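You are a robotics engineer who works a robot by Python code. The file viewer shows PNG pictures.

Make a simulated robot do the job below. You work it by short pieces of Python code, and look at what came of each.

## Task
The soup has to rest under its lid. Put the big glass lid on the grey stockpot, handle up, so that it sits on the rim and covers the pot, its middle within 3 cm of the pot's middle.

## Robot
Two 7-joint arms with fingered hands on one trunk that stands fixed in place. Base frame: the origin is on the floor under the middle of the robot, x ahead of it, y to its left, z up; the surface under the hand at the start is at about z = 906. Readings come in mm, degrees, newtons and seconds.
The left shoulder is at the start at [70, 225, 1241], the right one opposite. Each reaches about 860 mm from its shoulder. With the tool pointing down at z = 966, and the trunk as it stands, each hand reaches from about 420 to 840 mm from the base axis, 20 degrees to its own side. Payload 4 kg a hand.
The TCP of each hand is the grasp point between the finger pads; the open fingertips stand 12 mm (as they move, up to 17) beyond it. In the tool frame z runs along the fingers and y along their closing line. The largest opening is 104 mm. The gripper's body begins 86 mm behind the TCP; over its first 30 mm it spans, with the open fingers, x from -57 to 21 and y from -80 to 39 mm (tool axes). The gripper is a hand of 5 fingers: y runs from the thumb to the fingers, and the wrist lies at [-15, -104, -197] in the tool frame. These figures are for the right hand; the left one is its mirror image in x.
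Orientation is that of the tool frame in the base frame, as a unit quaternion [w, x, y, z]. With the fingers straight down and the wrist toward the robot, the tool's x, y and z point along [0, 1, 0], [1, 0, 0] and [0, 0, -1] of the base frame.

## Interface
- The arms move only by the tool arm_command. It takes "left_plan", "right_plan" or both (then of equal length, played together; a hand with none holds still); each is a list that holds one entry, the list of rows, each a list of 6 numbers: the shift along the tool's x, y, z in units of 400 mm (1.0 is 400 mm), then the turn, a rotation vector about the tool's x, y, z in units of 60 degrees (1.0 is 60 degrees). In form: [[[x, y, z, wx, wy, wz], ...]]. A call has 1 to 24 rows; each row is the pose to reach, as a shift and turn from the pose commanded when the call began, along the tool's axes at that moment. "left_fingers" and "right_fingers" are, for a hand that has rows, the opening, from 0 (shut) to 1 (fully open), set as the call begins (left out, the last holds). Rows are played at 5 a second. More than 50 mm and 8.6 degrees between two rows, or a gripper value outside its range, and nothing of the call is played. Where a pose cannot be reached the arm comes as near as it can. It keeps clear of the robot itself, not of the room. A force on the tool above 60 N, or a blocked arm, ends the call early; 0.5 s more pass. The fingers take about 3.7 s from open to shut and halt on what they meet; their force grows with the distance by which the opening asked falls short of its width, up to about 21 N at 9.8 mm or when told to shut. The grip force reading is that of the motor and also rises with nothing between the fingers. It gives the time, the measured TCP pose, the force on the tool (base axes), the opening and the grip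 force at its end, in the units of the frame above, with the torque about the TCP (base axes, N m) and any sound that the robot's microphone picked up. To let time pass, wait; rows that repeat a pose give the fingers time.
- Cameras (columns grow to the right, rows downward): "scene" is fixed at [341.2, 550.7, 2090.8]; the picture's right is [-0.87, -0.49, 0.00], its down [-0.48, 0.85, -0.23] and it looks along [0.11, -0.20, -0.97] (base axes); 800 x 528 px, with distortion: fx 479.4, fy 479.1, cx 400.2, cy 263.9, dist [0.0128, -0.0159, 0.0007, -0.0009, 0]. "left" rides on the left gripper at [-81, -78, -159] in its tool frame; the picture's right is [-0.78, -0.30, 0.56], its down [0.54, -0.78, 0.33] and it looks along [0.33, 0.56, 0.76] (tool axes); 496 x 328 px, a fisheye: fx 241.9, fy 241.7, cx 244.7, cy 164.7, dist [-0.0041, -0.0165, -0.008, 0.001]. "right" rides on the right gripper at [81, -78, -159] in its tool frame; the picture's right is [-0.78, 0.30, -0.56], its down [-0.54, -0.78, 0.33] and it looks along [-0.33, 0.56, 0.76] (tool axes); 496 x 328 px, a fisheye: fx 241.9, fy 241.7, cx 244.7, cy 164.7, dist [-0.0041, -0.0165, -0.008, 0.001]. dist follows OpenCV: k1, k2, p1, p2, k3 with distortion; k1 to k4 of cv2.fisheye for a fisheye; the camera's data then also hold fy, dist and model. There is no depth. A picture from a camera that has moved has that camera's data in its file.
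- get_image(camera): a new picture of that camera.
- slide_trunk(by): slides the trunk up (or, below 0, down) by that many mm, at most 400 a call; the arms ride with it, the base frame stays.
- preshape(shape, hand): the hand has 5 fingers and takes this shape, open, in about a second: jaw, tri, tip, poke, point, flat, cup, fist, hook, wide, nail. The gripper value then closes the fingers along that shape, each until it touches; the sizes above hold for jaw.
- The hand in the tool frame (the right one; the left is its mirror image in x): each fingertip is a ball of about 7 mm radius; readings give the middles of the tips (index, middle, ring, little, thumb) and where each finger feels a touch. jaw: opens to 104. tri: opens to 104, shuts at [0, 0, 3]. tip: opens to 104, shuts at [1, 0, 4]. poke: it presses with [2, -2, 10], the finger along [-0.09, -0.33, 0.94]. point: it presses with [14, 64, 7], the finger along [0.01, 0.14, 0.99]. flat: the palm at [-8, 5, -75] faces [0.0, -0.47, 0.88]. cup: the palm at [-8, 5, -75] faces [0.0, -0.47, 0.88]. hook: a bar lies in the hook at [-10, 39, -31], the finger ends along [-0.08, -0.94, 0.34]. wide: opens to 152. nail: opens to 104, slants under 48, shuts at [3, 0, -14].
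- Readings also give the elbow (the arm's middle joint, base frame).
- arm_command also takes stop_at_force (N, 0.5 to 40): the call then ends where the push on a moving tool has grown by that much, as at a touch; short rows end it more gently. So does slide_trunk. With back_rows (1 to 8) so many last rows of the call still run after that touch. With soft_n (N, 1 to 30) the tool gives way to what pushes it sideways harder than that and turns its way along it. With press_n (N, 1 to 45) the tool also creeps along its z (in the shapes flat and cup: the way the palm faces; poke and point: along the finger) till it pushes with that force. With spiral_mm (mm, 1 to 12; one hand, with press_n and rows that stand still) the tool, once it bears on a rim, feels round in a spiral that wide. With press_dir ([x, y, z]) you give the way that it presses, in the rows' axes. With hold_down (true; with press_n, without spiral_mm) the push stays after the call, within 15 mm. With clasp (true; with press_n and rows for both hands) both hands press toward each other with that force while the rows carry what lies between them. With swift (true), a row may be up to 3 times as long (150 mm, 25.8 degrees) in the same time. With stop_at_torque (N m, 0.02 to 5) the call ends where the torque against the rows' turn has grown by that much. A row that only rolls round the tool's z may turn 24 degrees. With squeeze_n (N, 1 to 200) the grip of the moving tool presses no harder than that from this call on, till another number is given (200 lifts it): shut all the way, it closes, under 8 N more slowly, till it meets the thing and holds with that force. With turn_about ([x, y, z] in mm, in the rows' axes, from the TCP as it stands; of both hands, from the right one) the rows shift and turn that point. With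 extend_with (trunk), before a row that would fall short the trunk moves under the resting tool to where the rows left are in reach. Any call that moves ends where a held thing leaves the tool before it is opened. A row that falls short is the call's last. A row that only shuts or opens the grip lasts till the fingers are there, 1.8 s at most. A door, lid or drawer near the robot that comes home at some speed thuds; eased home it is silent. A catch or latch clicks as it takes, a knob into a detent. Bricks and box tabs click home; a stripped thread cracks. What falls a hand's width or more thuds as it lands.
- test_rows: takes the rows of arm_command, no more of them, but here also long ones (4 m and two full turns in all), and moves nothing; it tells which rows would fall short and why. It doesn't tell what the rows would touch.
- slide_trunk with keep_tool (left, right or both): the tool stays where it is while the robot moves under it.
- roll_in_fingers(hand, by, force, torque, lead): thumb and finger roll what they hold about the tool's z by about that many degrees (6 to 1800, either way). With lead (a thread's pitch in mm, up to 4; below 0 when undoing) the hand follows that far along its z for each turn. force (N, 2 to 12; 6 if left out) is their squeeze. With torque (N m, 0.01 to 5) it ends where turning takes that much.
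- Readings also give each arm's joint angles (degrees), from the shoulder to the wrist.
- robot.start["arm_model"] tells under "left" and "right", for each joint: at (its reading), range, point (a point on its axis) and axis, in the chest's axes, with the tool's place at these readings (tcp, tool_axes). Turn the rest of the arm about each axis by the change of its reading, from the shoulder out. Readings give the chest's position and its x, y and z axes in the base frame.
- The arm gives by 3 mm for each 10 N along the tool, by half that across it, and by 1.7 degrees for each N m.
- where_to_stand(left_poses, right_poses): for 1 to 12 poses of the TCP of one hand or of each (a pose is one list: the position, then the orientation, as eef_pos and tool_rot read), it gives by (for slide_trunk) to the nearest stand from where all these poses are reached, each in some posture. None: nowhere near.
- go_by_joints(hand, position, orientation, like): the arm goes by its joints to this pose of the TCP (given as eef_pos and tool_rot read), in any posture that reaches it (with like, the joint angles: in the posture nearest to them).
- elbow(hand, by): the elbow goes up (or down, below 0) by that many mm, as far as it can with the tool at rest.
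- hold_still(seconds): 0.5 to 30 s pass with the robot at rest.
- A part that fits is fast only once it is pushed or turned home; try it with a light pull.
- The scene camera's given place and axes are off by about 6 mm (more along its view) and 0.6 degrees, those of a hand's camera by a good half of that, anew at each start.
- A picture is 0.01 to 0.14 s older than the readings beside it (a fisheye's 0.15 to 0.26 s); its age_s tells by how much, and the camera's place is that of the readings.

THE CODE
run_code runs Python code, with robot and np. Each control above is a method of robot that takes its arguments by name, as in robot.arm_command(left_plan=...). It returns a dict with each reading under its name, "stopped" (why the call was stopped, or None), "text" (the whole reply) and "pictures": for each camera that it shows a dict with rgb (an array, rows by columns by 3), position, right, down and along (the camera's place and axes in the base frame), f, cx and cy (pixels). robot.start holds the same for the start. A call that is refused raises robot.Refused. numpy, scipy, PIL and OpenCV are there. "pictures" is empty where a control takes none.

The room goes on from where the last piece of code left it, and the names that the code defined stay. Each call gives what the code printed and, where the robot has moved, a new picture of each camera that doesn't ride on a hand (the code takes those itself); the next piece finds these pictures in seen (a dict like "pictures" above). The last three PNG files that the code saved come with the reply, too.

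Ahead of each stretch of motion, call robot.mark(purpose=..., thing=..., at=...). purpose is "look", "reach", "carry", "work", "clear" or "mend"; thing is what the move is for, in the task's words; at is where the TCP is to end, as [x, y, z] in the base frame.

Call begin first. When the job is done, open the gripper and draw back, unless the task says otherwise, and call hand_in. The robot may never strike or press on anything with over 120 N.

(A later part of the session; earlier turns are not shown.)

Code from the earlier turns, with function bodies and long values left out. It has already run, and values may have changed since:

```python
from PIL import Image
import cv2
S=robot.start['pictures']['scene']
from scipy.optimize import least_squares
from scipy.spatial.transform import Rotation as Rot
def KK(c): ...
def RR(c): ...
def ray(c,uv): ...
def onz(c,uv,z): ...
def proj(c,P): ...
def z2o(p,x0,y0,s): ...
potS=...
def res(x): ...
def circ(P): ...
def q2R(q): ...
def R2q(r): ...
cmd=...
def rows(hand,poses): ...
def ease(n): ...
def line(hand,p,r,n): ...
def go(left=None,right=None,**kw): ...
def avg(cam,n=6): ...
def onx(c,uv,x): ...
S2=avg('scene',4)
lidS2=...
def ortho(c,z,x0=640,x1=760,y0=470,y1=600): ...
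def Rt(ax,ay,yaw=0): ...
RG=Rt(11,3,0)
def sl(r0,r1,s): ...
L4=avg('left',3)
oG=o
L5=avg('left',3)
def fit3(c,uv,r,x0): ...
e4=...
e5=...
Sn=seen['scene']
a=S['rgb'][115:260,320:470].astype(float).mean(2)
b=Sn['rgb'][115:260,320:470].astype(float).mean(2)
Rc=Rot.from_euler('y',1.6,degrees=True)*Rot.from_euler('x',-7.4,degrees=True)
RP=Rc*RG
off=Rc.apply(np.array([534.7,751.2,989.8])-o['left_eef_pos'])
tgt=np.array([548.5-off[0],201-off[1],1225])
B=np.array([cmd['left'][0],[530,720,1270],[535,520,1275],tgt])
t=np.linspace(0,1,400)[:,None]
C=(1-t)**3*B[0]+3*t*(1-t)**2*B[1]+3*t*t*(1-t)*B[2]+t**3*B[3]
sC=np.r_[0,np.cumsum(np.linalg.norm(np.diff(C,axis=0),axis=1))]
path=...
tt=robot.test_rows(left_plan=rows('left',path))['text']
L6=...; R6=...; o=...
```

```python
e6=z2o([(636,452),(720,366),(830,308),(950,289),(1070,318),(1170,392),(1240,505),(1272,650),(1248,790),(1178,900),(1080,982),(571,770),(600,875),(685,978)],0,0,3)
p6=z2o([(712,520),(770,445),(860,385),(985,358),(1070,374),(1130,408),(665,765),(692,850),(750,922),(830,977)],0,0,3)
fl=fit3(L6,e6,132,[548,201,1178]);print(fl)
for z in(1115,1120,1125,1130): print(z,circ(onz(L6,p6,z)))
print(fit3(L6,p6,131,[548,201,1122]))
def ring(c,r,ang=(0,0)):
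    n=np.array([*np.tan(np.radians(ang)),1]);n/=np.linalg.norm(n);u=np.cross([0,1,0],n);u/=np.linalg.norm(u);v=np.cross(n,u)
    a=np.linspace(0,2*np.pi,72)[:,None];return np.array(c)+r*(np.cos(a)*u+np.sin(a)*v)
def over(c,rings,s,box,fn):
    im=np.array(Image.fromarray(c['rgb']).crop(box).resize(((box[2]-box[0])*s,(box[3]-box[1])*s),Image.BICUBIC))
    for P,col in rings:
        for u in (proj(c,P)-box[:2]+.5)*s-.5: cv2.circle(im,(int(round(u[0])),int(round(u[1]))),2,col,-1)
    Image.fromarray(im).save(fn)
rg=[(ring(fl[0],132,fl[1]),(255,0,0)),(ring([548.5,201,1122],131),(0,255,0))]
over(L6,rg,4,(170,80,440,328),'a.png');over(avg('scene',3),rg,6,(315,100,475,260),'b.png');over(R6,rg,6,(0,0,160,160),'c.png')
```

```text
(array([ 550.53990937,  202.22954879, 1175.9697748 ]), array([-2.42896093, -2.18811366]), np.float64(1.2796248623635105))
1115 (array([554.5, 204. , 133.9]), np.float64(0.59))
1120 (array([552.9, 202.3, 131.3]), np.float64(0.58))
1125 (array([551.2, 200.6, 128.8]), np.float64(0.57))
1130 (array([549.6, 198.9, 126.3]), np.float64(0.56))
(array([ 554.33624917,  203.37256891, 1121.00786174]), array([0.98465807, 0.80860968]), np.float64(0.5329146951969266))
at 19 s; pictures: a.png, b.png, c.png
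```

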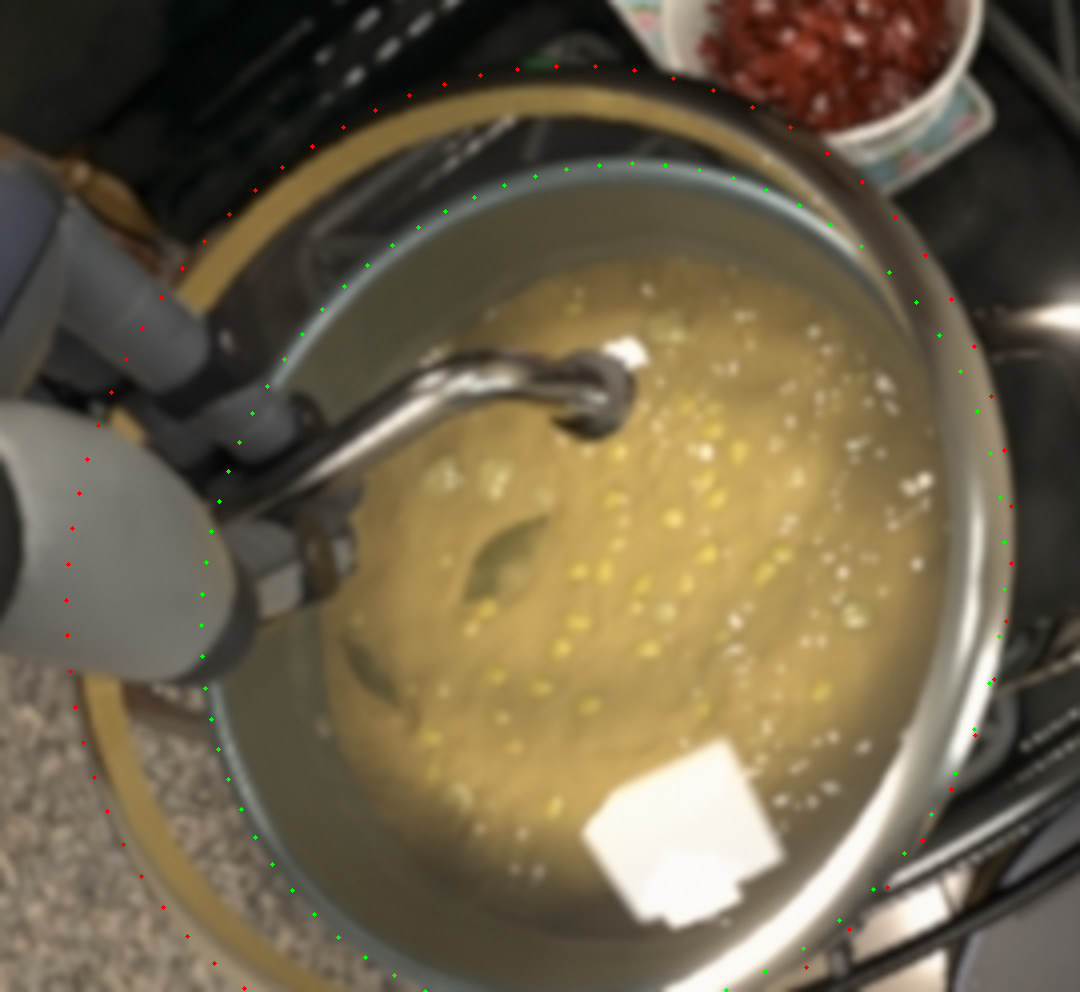

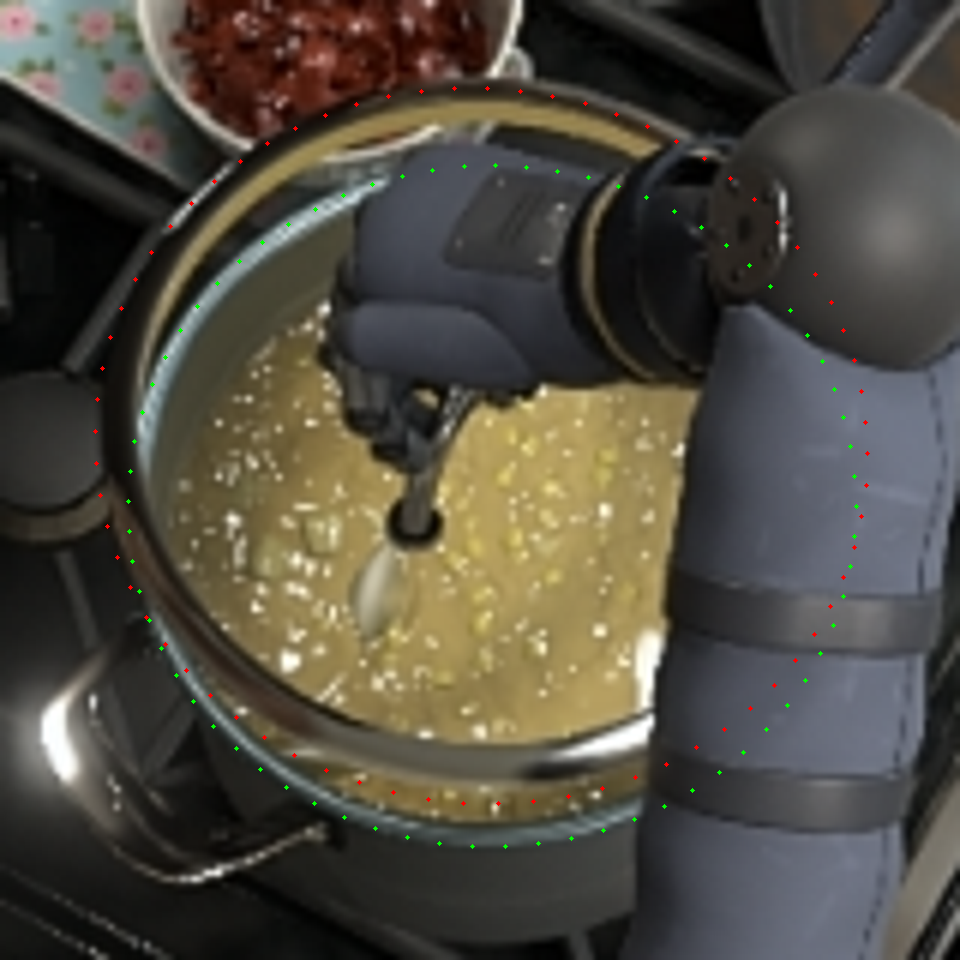

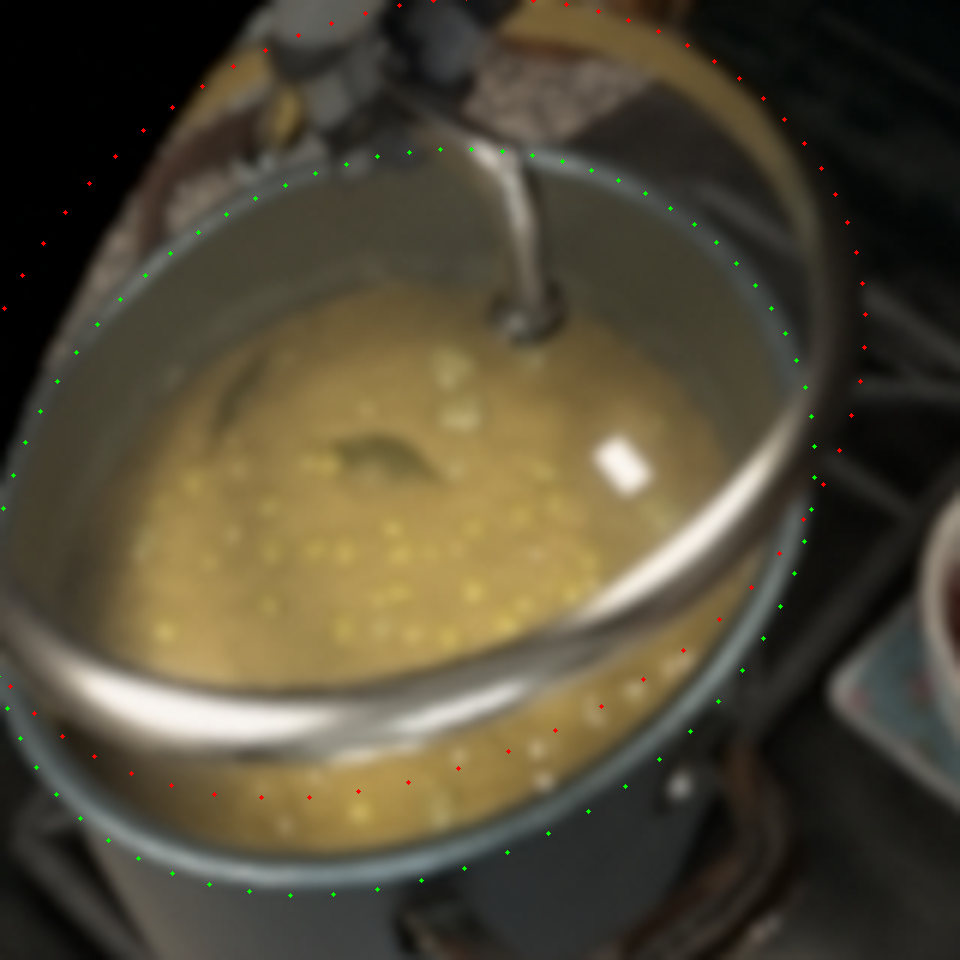

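```python
S6=seen['scene']
eS=z2o([(100,420),(118,320),(168,220),(250,145),(350,95),(470,78),(580,90),(680,130),(118,535),(200,672),(300,740),(400,772),(520,782),(630,760)],315,100,6)
eR=z2o([(650,25),(740,90),(810,180),(858,290),(845,420),(780,535),(690,622),(560,695),(420,745),(280,765),(150,750),(50,700)],0,0,6)
pR=z2o([(30,750),(130,838),(290,885),(450,862),(600,795),(720,680),(800,540),(785,340),(700,220),(590,165),(280,180),(150,265)],0,0,6)
def jf(views,x0,tilt=True):
    def f(x):
        n=np.array([x[4],x[5],1.]) if tilt else np.array([0,0,1.]);n/=np.linalg.norm(n);out=[]
        for c,uv in views:
            d=ray(c,uv);p=np.array(c['position']);P=p+d*(((x[:3]-p)@n)/(d@n))[:,None]
            out+=list(np.linalg.norm(P-x[:3],axis=1)-x[3])
        return np.array(out)
    s=least_squares(f,[*x0,130,0,0]);return s.x[:4].round(1),np.degrees(s.x[4:]).round(1),np.std(s.fun).round(2)
print('lid',jf([(L6,e6),(S6,eS),(R6,eR)],[550,200,1178]))
print('pot',jf([(L6,p6),(S,potS),(R6,pR)],[550,200,1122]))
print('pot',jf([(L6,p6),(S,potS),(R6,pR)],[550,200,1122],False))
print('lid on counter',jf([(L4,e4),(S2,lidS2)],[534,757,925]))
```

```text
lid (array([ 551.1,  200.6, 1181.8,  129.5]), array([-0.5, -1.4]), np.float64(1.86))
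pot (array([ 547.9,  201.6, 1124.6,  130. ]), array([-1. ,  0.7]), np.float64(1.2))
pot (array([ 548.8,  201.2, 1124.1,  130.4]), array([0., 0.]), np.float64(1.42))
lid on counter (array([531.8, 756.9, 929.9, 130.6]), array([-1.1,  1.5]), np.float64(1.26))
at 19 s; pictures: none, as the robot has not moved
```

```python
RQ=Rot.from_euler('y',0.7,degrees=True)*Rot.from_euler('x',-1.8,degrees=True)*RP
p0=cmd['left'][0].copy()
zs=[1222,1217,1212,1207,1202,1197,1192,1188,1184,1181,1178,1176,1174,1172,1170,1168,1166,1164,1162]
path=[]
for i,z in enumerate(zs):
    s=min(1,(i+1)/5); path.append(((p0[0]+1*s,p0[1]+3*s,z),sl(RP,RQ,s)))
robot.mark(purpose='carry',thing='big glass lid',at=[551,207,1171])
o=go(left=path,stop_at_force=4.5)
L7=avg('left',3);R7=avg('right',3);S7=avg('scene',3)
rg=[(ring([549.5,201,1127],130),(0,255,0))]
over(L7,rg,4,(170,80,440,328),'a.png');over(S7,rg,6,(315,100,475,260),'b.png');over(R7,rg,6,(0,0,160,160),'c.png')
```

```text
clock: 22.2
left_eef_pos: [548.9, 206.7, 1173.7]
left_tool_rot: [-0.01, 0.703, 0.711, 0.018]
left_force: [-0.1, -1.1, -5.6]
left_torque: [0.06, 0.0, 0.05]
left_finger_gap: 0.2
left_gripper_force: 21.2
left_shape: jaw
left_fingertips: [[-7.3, 4.2, 5.6], [10.4, 2.1, 2.2], [28.0, 6.3, -0.5], [43.9, 0.6, -13.8], [-0.1, -6.2, 2.4]]
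left_touch: [[-7.9, 4.8, -10.9], [9.3, 0.3, -2.9], [29.5, 2.7, -4.6], [40.2, 0.6, -8.9], [-0.5, -4.7, -6.8]]
left_joint angles: [84.5, 46.9, -58.6, 111.3, 61.6, -99.0, 53.6]
left_elbow: [308.3, 453.5, 1230.2]
right_eef_pos: [438.8, -90.6, 1294.0]
right_tool_rot: [-0.001, 0.707, 0.707, 0.0]
right_force: [-0.3, 0.1, -0.3]
right_torque: [0.05, 0.02, 0.02]
right_finger_gap: 103.8
right_gripper_force: 0.1
right_shape: jaw
right_fingertips: [[5.8, 58.0, 2.9], [-10.9, 57.7, 3.7], [-27.9, 59.0, 0.2], [-43.3, 56.6, -19.1], [0.0, -59.5, 2.5]]
right_joint angles: [124.7, 35.5, -79.7, 113.6, -88.1, 99.0, -101.7]
right_elbow: [298.2, -400.3, 1403.8]
left joints allow a turn about the tool's z of: [180.0, -140.0]
trunk travel left (down, up): [-736.0, 204.0]
chest position: [0.3, 0.3, 1240.0]
chest axes: [[1.0, 0.0001, -0.0005], [-0.0001, 1.0, -0.0001], [0.0005, 0.0001, 1.0]]
stopped in row 16 (left hand): the force on the tool changed by as much as was asked; the commanded pose now lies on the row's line, as far along as the tool got
at 22 s; pictures: scene, a.png, b.png, c.png
```

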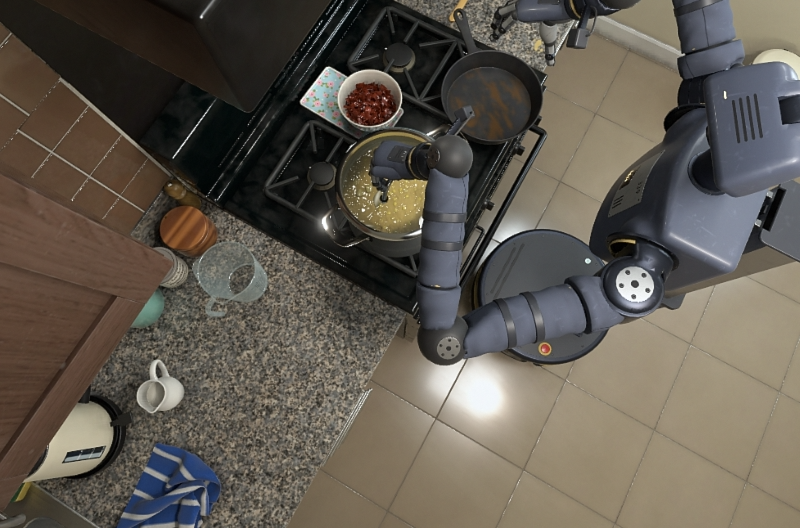

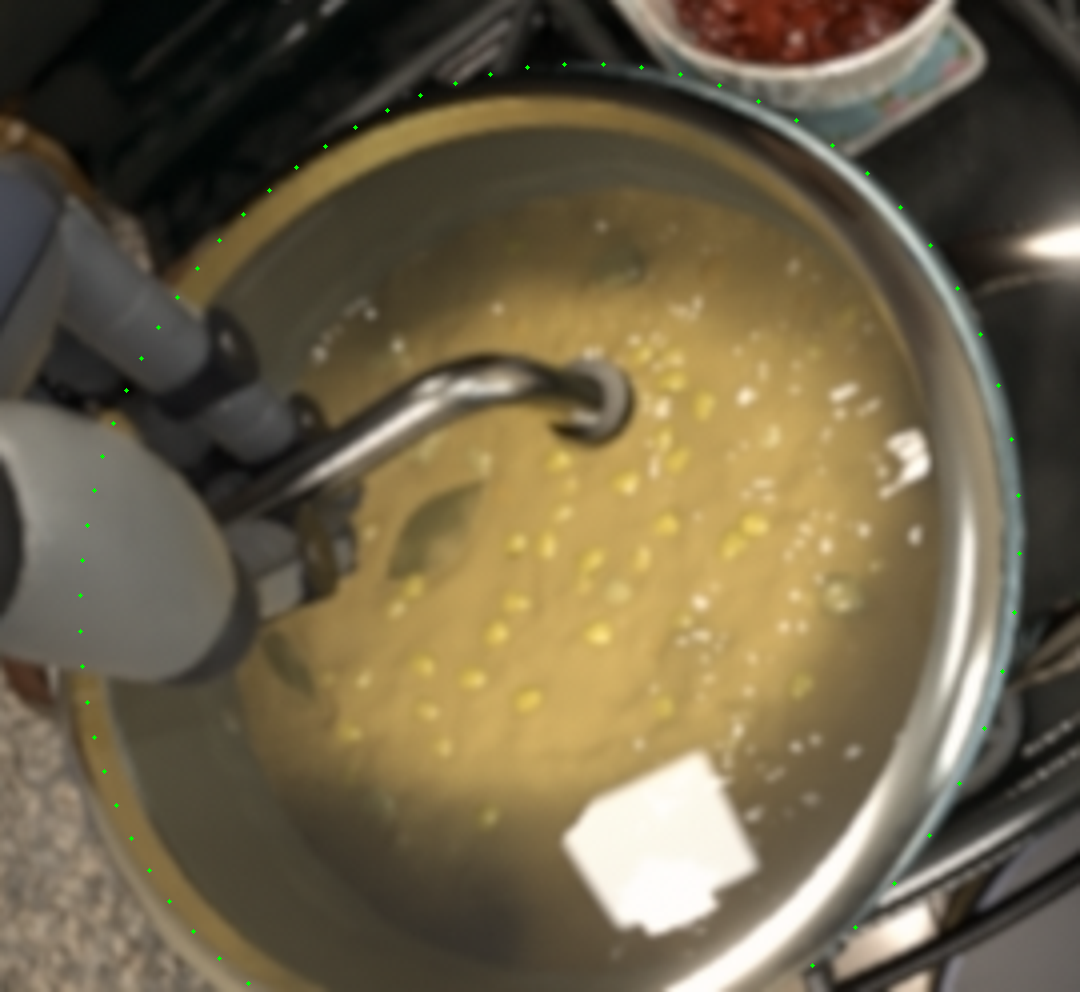

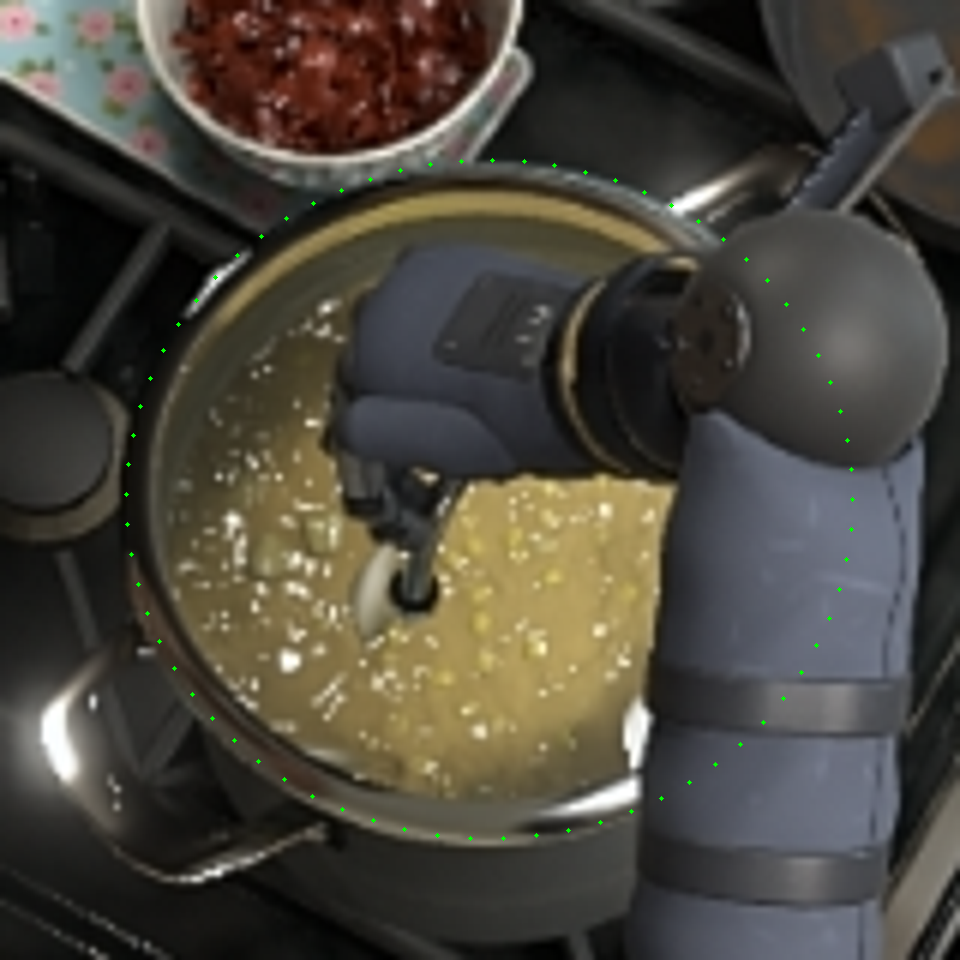

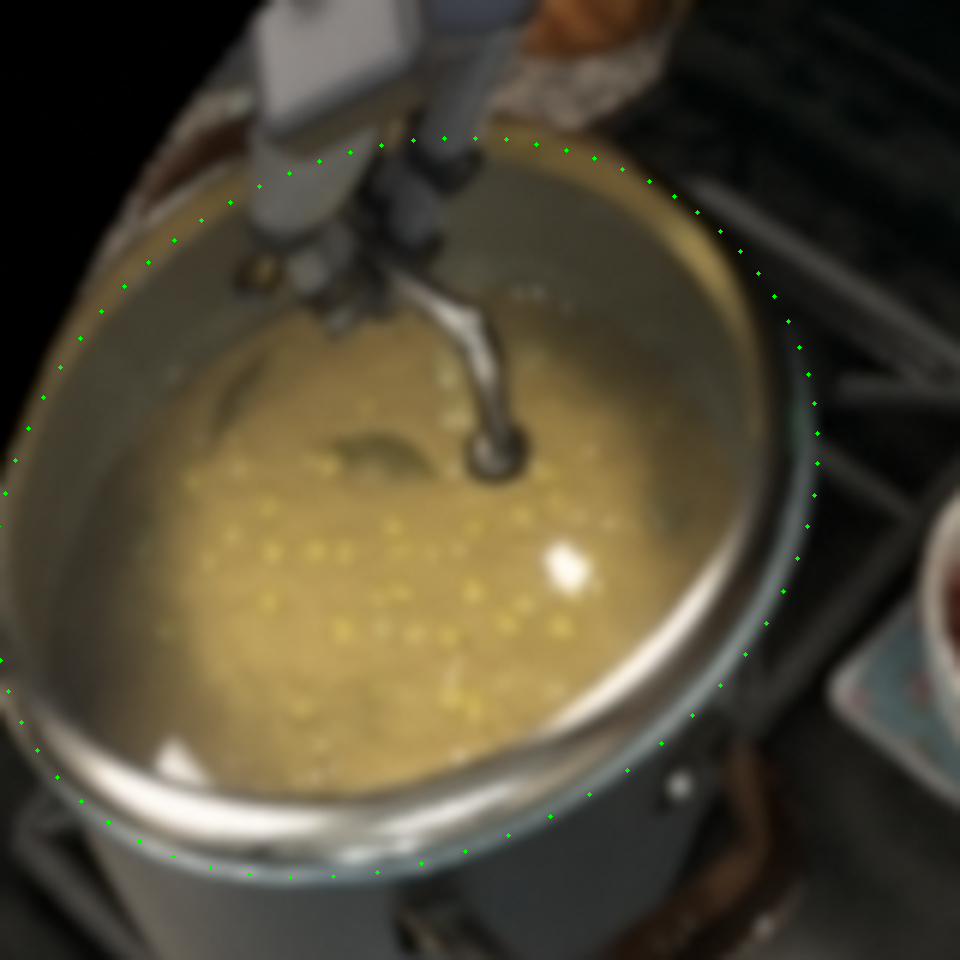

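```python
p0,r0=cmd['left']
r1=Rot.from_euler('x',-1.5,degrees=True)*r0
path=[]
for i in range(8):
    s=min(1,(i+1)/3); path.append((p0+[1.2*s,-1.5*s,-1.3*(i+1)],sl(r0,r1,s)))
robot.mark(purpose='carry',thing='big glass lid',at=[550,205,1168])
o=go(left=path,stop_at_force=5.5)
L7=avg('left',3);R7=avg('right',3);S7=avg('scene',3)
over(L7,rg,4,(170,80,440,328),'a.png');over(S7,rg,6,(315,100,475,260),'b.png');over(R7,rg,6,(0,0,160,160),'c.png')
```

```text
clock: 23.6
left_eef_pos: [550.0, 205.7, 1174.7]
left_tool_rot: [0.001, 0.704, 0.711, 0.008]
left_force: [-0.5, 0.2, -3.1]
left_torque: [0.13, 0.01, -0.01]
left_finger_gap: 0.2
left_gripper_force: 21.0
left_shape: jaw
left_fingertips: [[-6.8, 3.8, 3.9], [10.7, 1.0, 2.2], [27.0, 4.1, -0.5], [44.5, 0.5, -12.7], [-0.2, -7.2, 1.8]]
left_touch: [[-7.8, 5.1, -10.3], [8.7, -0.2, -3.2], [26.9, 1.5, -5.9], [42.6, 1.1, -7.5], [-0.9, -4.3, -6.4]]
left_joint angles: [83.8, 47.4, -57.8, 111.3, 62.2, -97.9, 53.9]
left_elbow: [305.9, 453.6, 1225.3]
right_eef_pos: [438.9, -90.7, 1294.0]
right_tool_rot: [-0.001, 0.707, 0.707, 0.0]
right_force: [-0.3, 0.2, -0.4]
right_torque: [-0.02, -0.01, 0.01]
right_finger_gap: 103.8
right_gripper_force: 0.0
right_shape: jaw
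right_fingertips: [[5.8, 58.0, 2.9], [-10.9, 57.7, 3.7], [-27.9, 59.0, 0.2], [-43.3, 56.6, -19.1], [0.0, -59.5, 2.5]]
right_joint angles: [124.7, 35.5, -79.7, 113.6, -88.1, 99.0, -101.7]
right_elbow: [298.2, -400.3, 1403.8]
left joints allow a turn about the tool's z of: [180.0, -140.0]
trunk travel left (down, up): [-736.0, 204.0]
chest position: [0.4, 0.3, 1240.0]
chest axes: [[1.0, 0.0, -0.0006], [0.0, 1.0, -0.0002], [0.0006, 0.0002, 1.0]]
stopped in row 4 (left hand): the force on the tool changed by as much as was asked; the commanded pose now lies on the row's line, as far along as the tool got
at 24 s; pictures: scene, a.png, b.png, c.png
```

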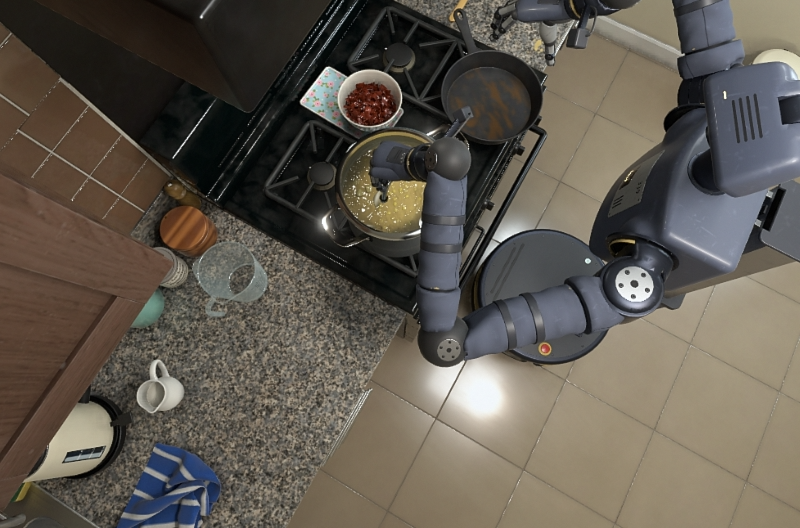

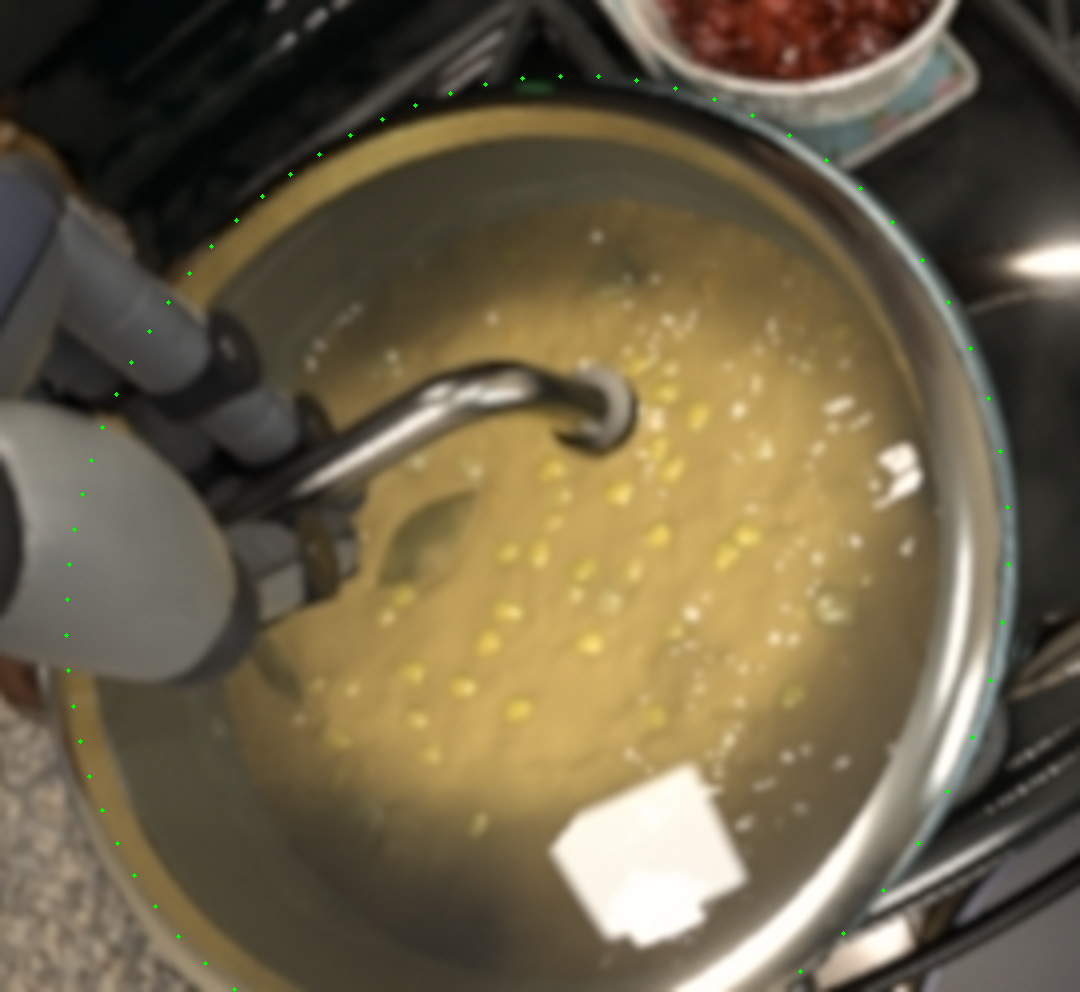

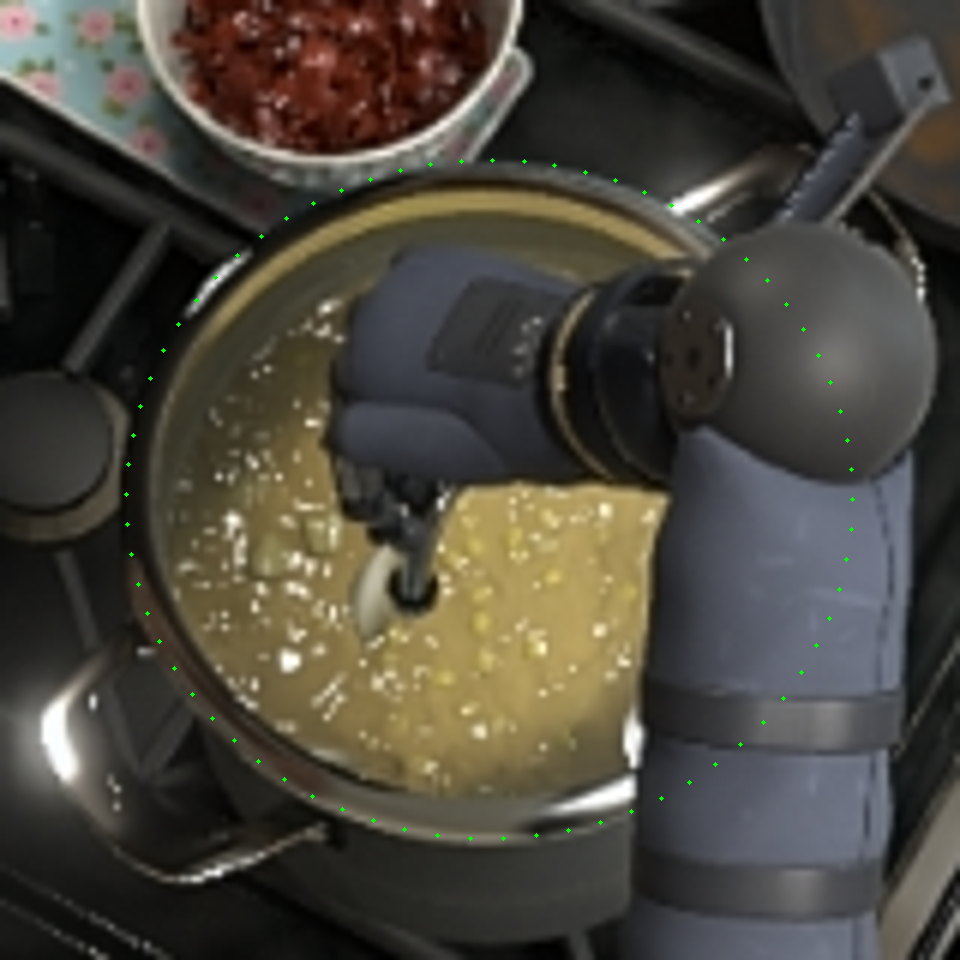

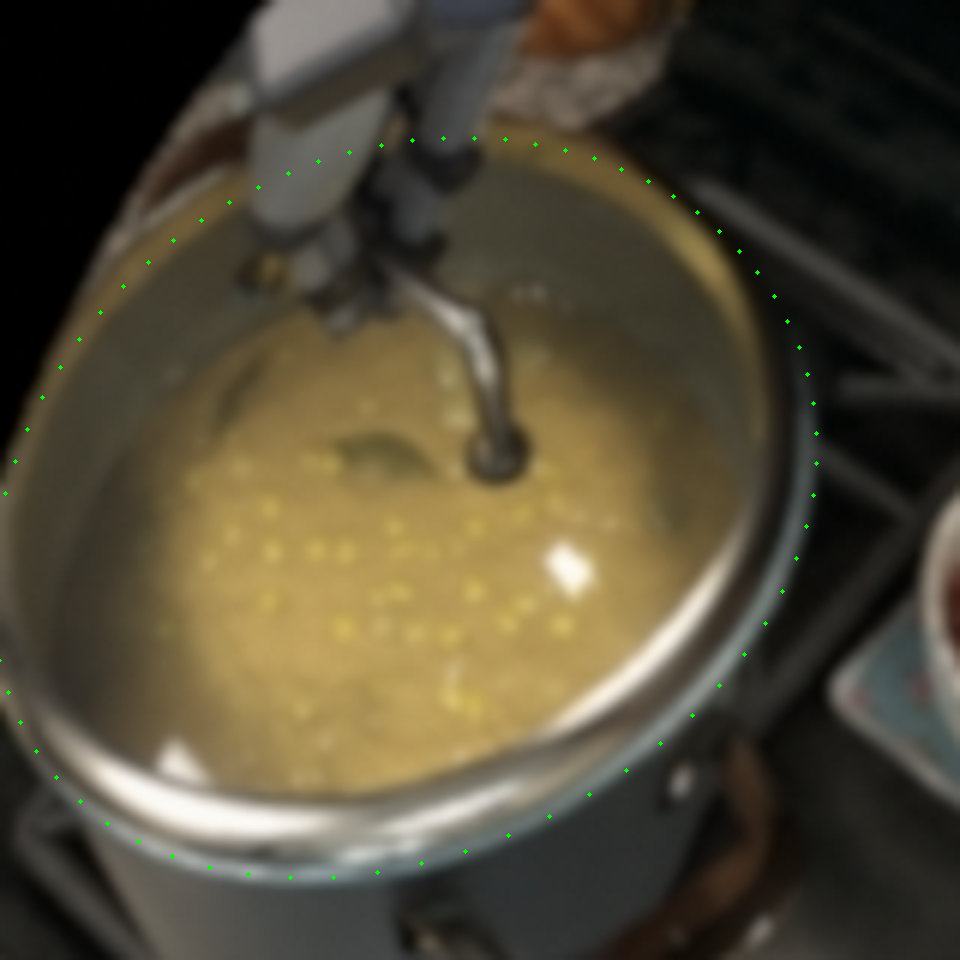

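```python
def crop(c,s,box,fn,g=0.7):
    a=(255*(c['rgb']/255.)**g).astype(np.uint8)
    Image.fromarray(a).crop(box).resize(((box[2]-box[0])*s,(box[3]-box[1])*s),Image.BICUBIC).save(fn)
def tri(obs):
    A=np.zeros((3,3));b=np.zeros(3)
    for c,uv in obs:
        d=ray(c,uv)[0];M=np.eye(3)-np.outer(d,d);A+=M;b+=M@c['position']
    return np.linalg.solve(A,b)
print('near foot',tri([(L7,z2o([(597,412)],170,80,4)),(R7,z2o([(497,456)],0,0,6))]).round(1))
print('far foot',[onz(S7,z2o([(412,592)],315,100,6),z).round(1).tolist() for z in(1145,1150,1155)])
e7=z2o([(165,275),(300,160),(530,80),(680,97),(800,162),(900,258),(972,395),(1000,560),(975,725),(910,860),(810,960),(50,690),(85,810),(180,950)],170,80,4)
print(fit3(L7,e7,132,[550,203,1128]),fit3(L7,e7,129.5,[550,203,1128]))
crop(L7,4,(170,80,440,328),'a.png');crop(R7,6,(0,0,160,160),'c.png')
```

```text
near foot [ 543.   147.8 1162.7]
far foot [[[550.2, 254.1, 1145.0]], [[549.1, 255.6, 1150.0]], [[548.0, 257.2, 1155.0]]]
(array([ 548.16560199,  203.95970442, 1123.51250759]), array([-3.30881795, -2.76496899]), np.float64(0.7977126689344122)) (array([ 546.70223837,  202.41311927, 1127.44598304]), array([-3.30881781, -2.7649688 ]), np.float64(0.7826044744345569))
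at 24 s; pictures: a.png, c.png
```

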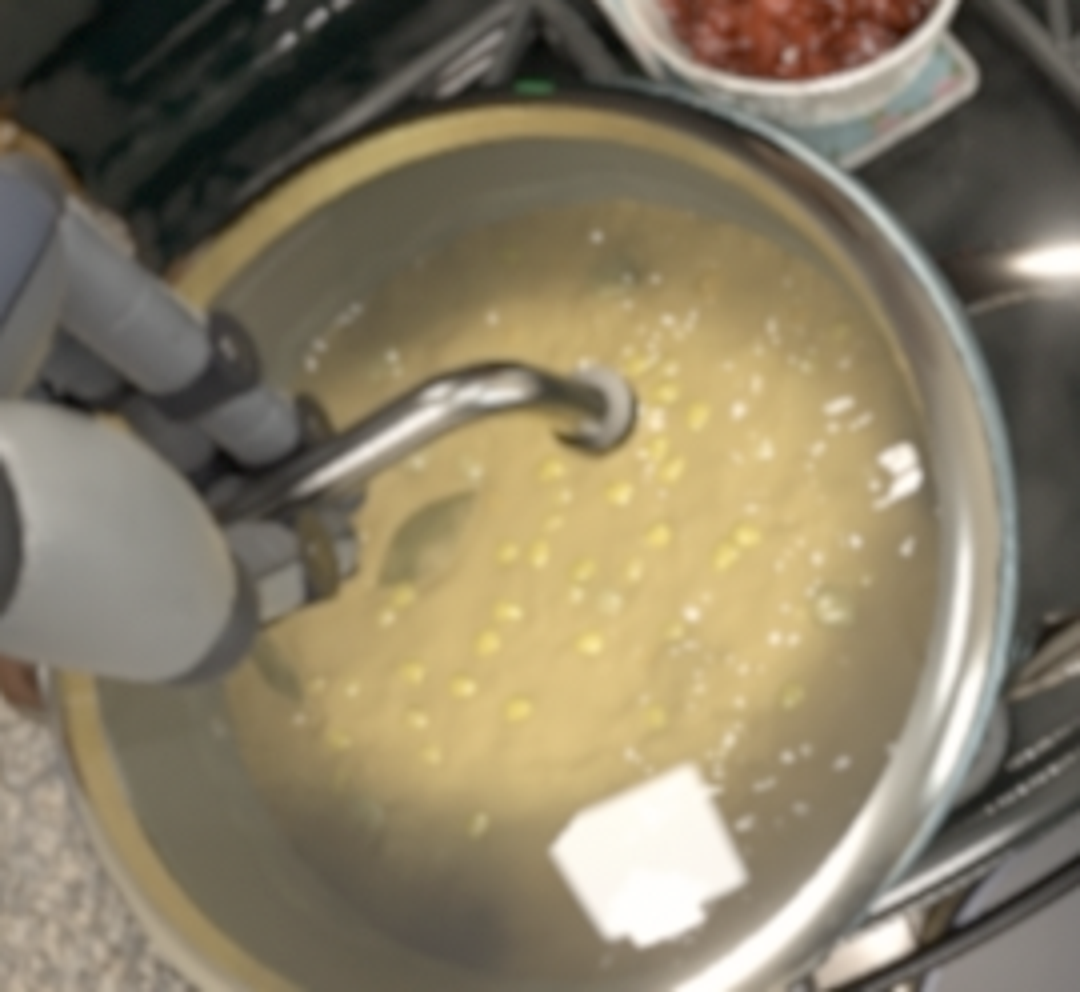

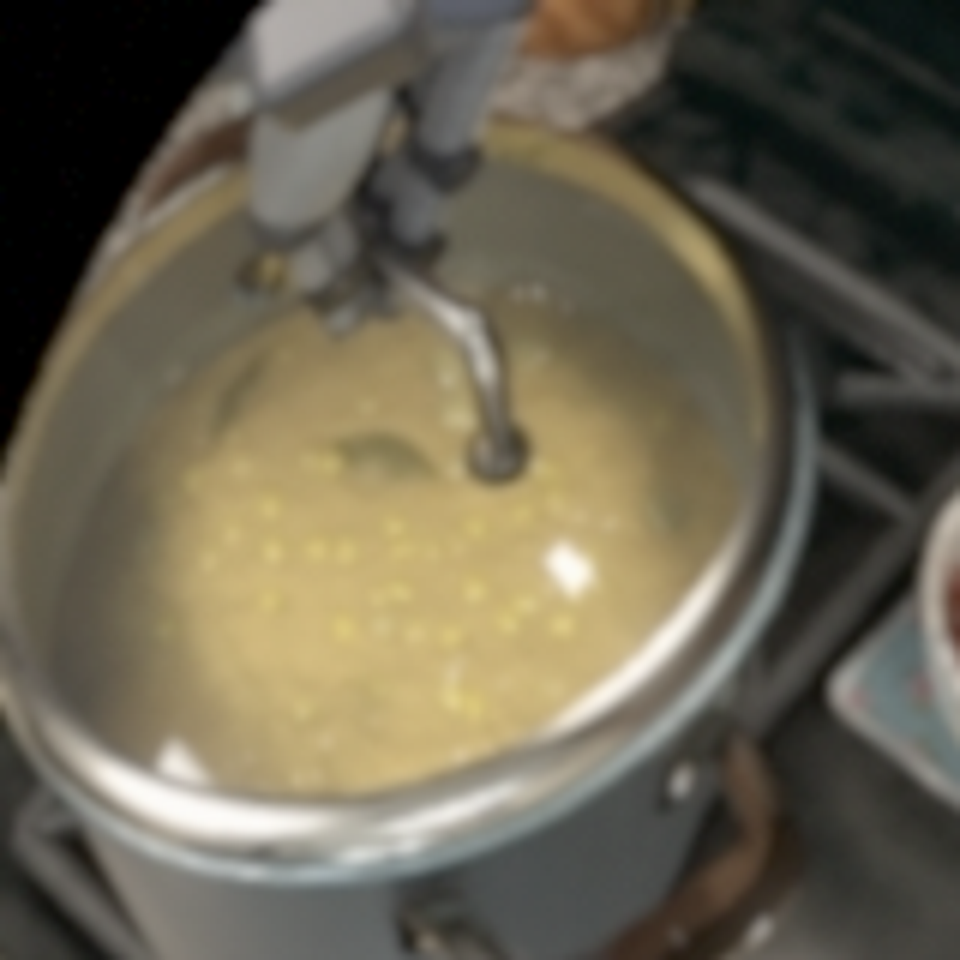

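```python
p0,r0=cmd['left']
r1=Rot.from_euler('x',-0.7,degrees=True)*r0
steps=[(0,-2,.8),(0,-4,.8),(0,-5,0)]+[(0,-5,-1.5*k) for k in range(1,10)]
path=[(p0+np.array(d),sl(r0,r1,min(1,max(0,(i-2)/3)))) for i,d in enumerate(steps)]
robot.mark(purpose='carry',thing='big glass lid',at=[550,201,1167])
o=go(left=path,stop_at_force=6)
L8=avg('left',3);R8=avg('right',3);S8=avg('scene',3)
over(L8,rg,4,(170,80,440,328),'a.png');over(S8,rg,6,(315,100,475,260),'b.png');over(R8,rg,6,(0,0,160,160),'c.png')
```

```text
clock: 25.3
left_eef_pos: [552.0, 202.5, 1172.5]
left_tool_rot: [0.003, 0.703, 0.712, 0.006]
left_force: [0.4, 2.2, -4.4]
left_torque: [0.09, 0.0, -0.07]
left_finger_gap: 0.2
left_gripper_force: 21.0
left_shape: jaw
left_fingertips: [[-6.8, 3.8, 3.9], [10.7, 1.0, 2.2], [27.2, 3.7, -0.5], [43.8, -0.3, -13.3], [0.0, -7.0, 3.2]]
left_touch: [[-7.2, 4.1, -10.9], [9.5, 0.2, -2.4], [27.1, 2.3, -5.2], [42.6, 2.0, -6.1], [-0.3, -6.3, -6.6]]
left_joint angles: [83.7, 46.8, -57.8, 111.2, 61.8, -97.9, 54.5]
left_elbow: [308.8, 455.4, 1224.3]
right_eef_pos: [438.8, -90.0, 1294.1]
right_tool_rot: [0.0, 0.707, 0.707, -0.001]
right_force: [0.1, 0.0, -0.7]
right_torque: [0.03, 0.02, 0.0]
right_finger_gap: 103.8
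right_gripper_force: 0.1
right_shape: jaw
right_fingertips: [[5.8, 58.0, 2.9], [-10.9, 57.7, 3.7], [-27.9, 59.0, 0.2], [-43.3, 56.6, -19.1], [0.0, -59.5, 2.5]]
right_joint angles: [124.7, 35.5, -79.7, 113.7, -88.1, 99.0, -101.7]
right_elbow: [294.6, -401.8, 1399.6]
left joints allow a turn about the tool's z of: [180.0, -140.0]
trunk travel left (down, up): [-736.0, 204.0]
chest position: [1.5, 1.5, 1240.4]
chest axes: [[1.0, 0.0, -0.0006], [0.0, 1.0, -0.0009], [0.0006, 0.0009, 1.0]]
stopped in row 6 (left hand): the force on the tool changed by as much as was asked; the commanded pose now lies on the row's line, as far along as the tool got
at 25 s; pictures: scene, a.png, b.png, c.png
```

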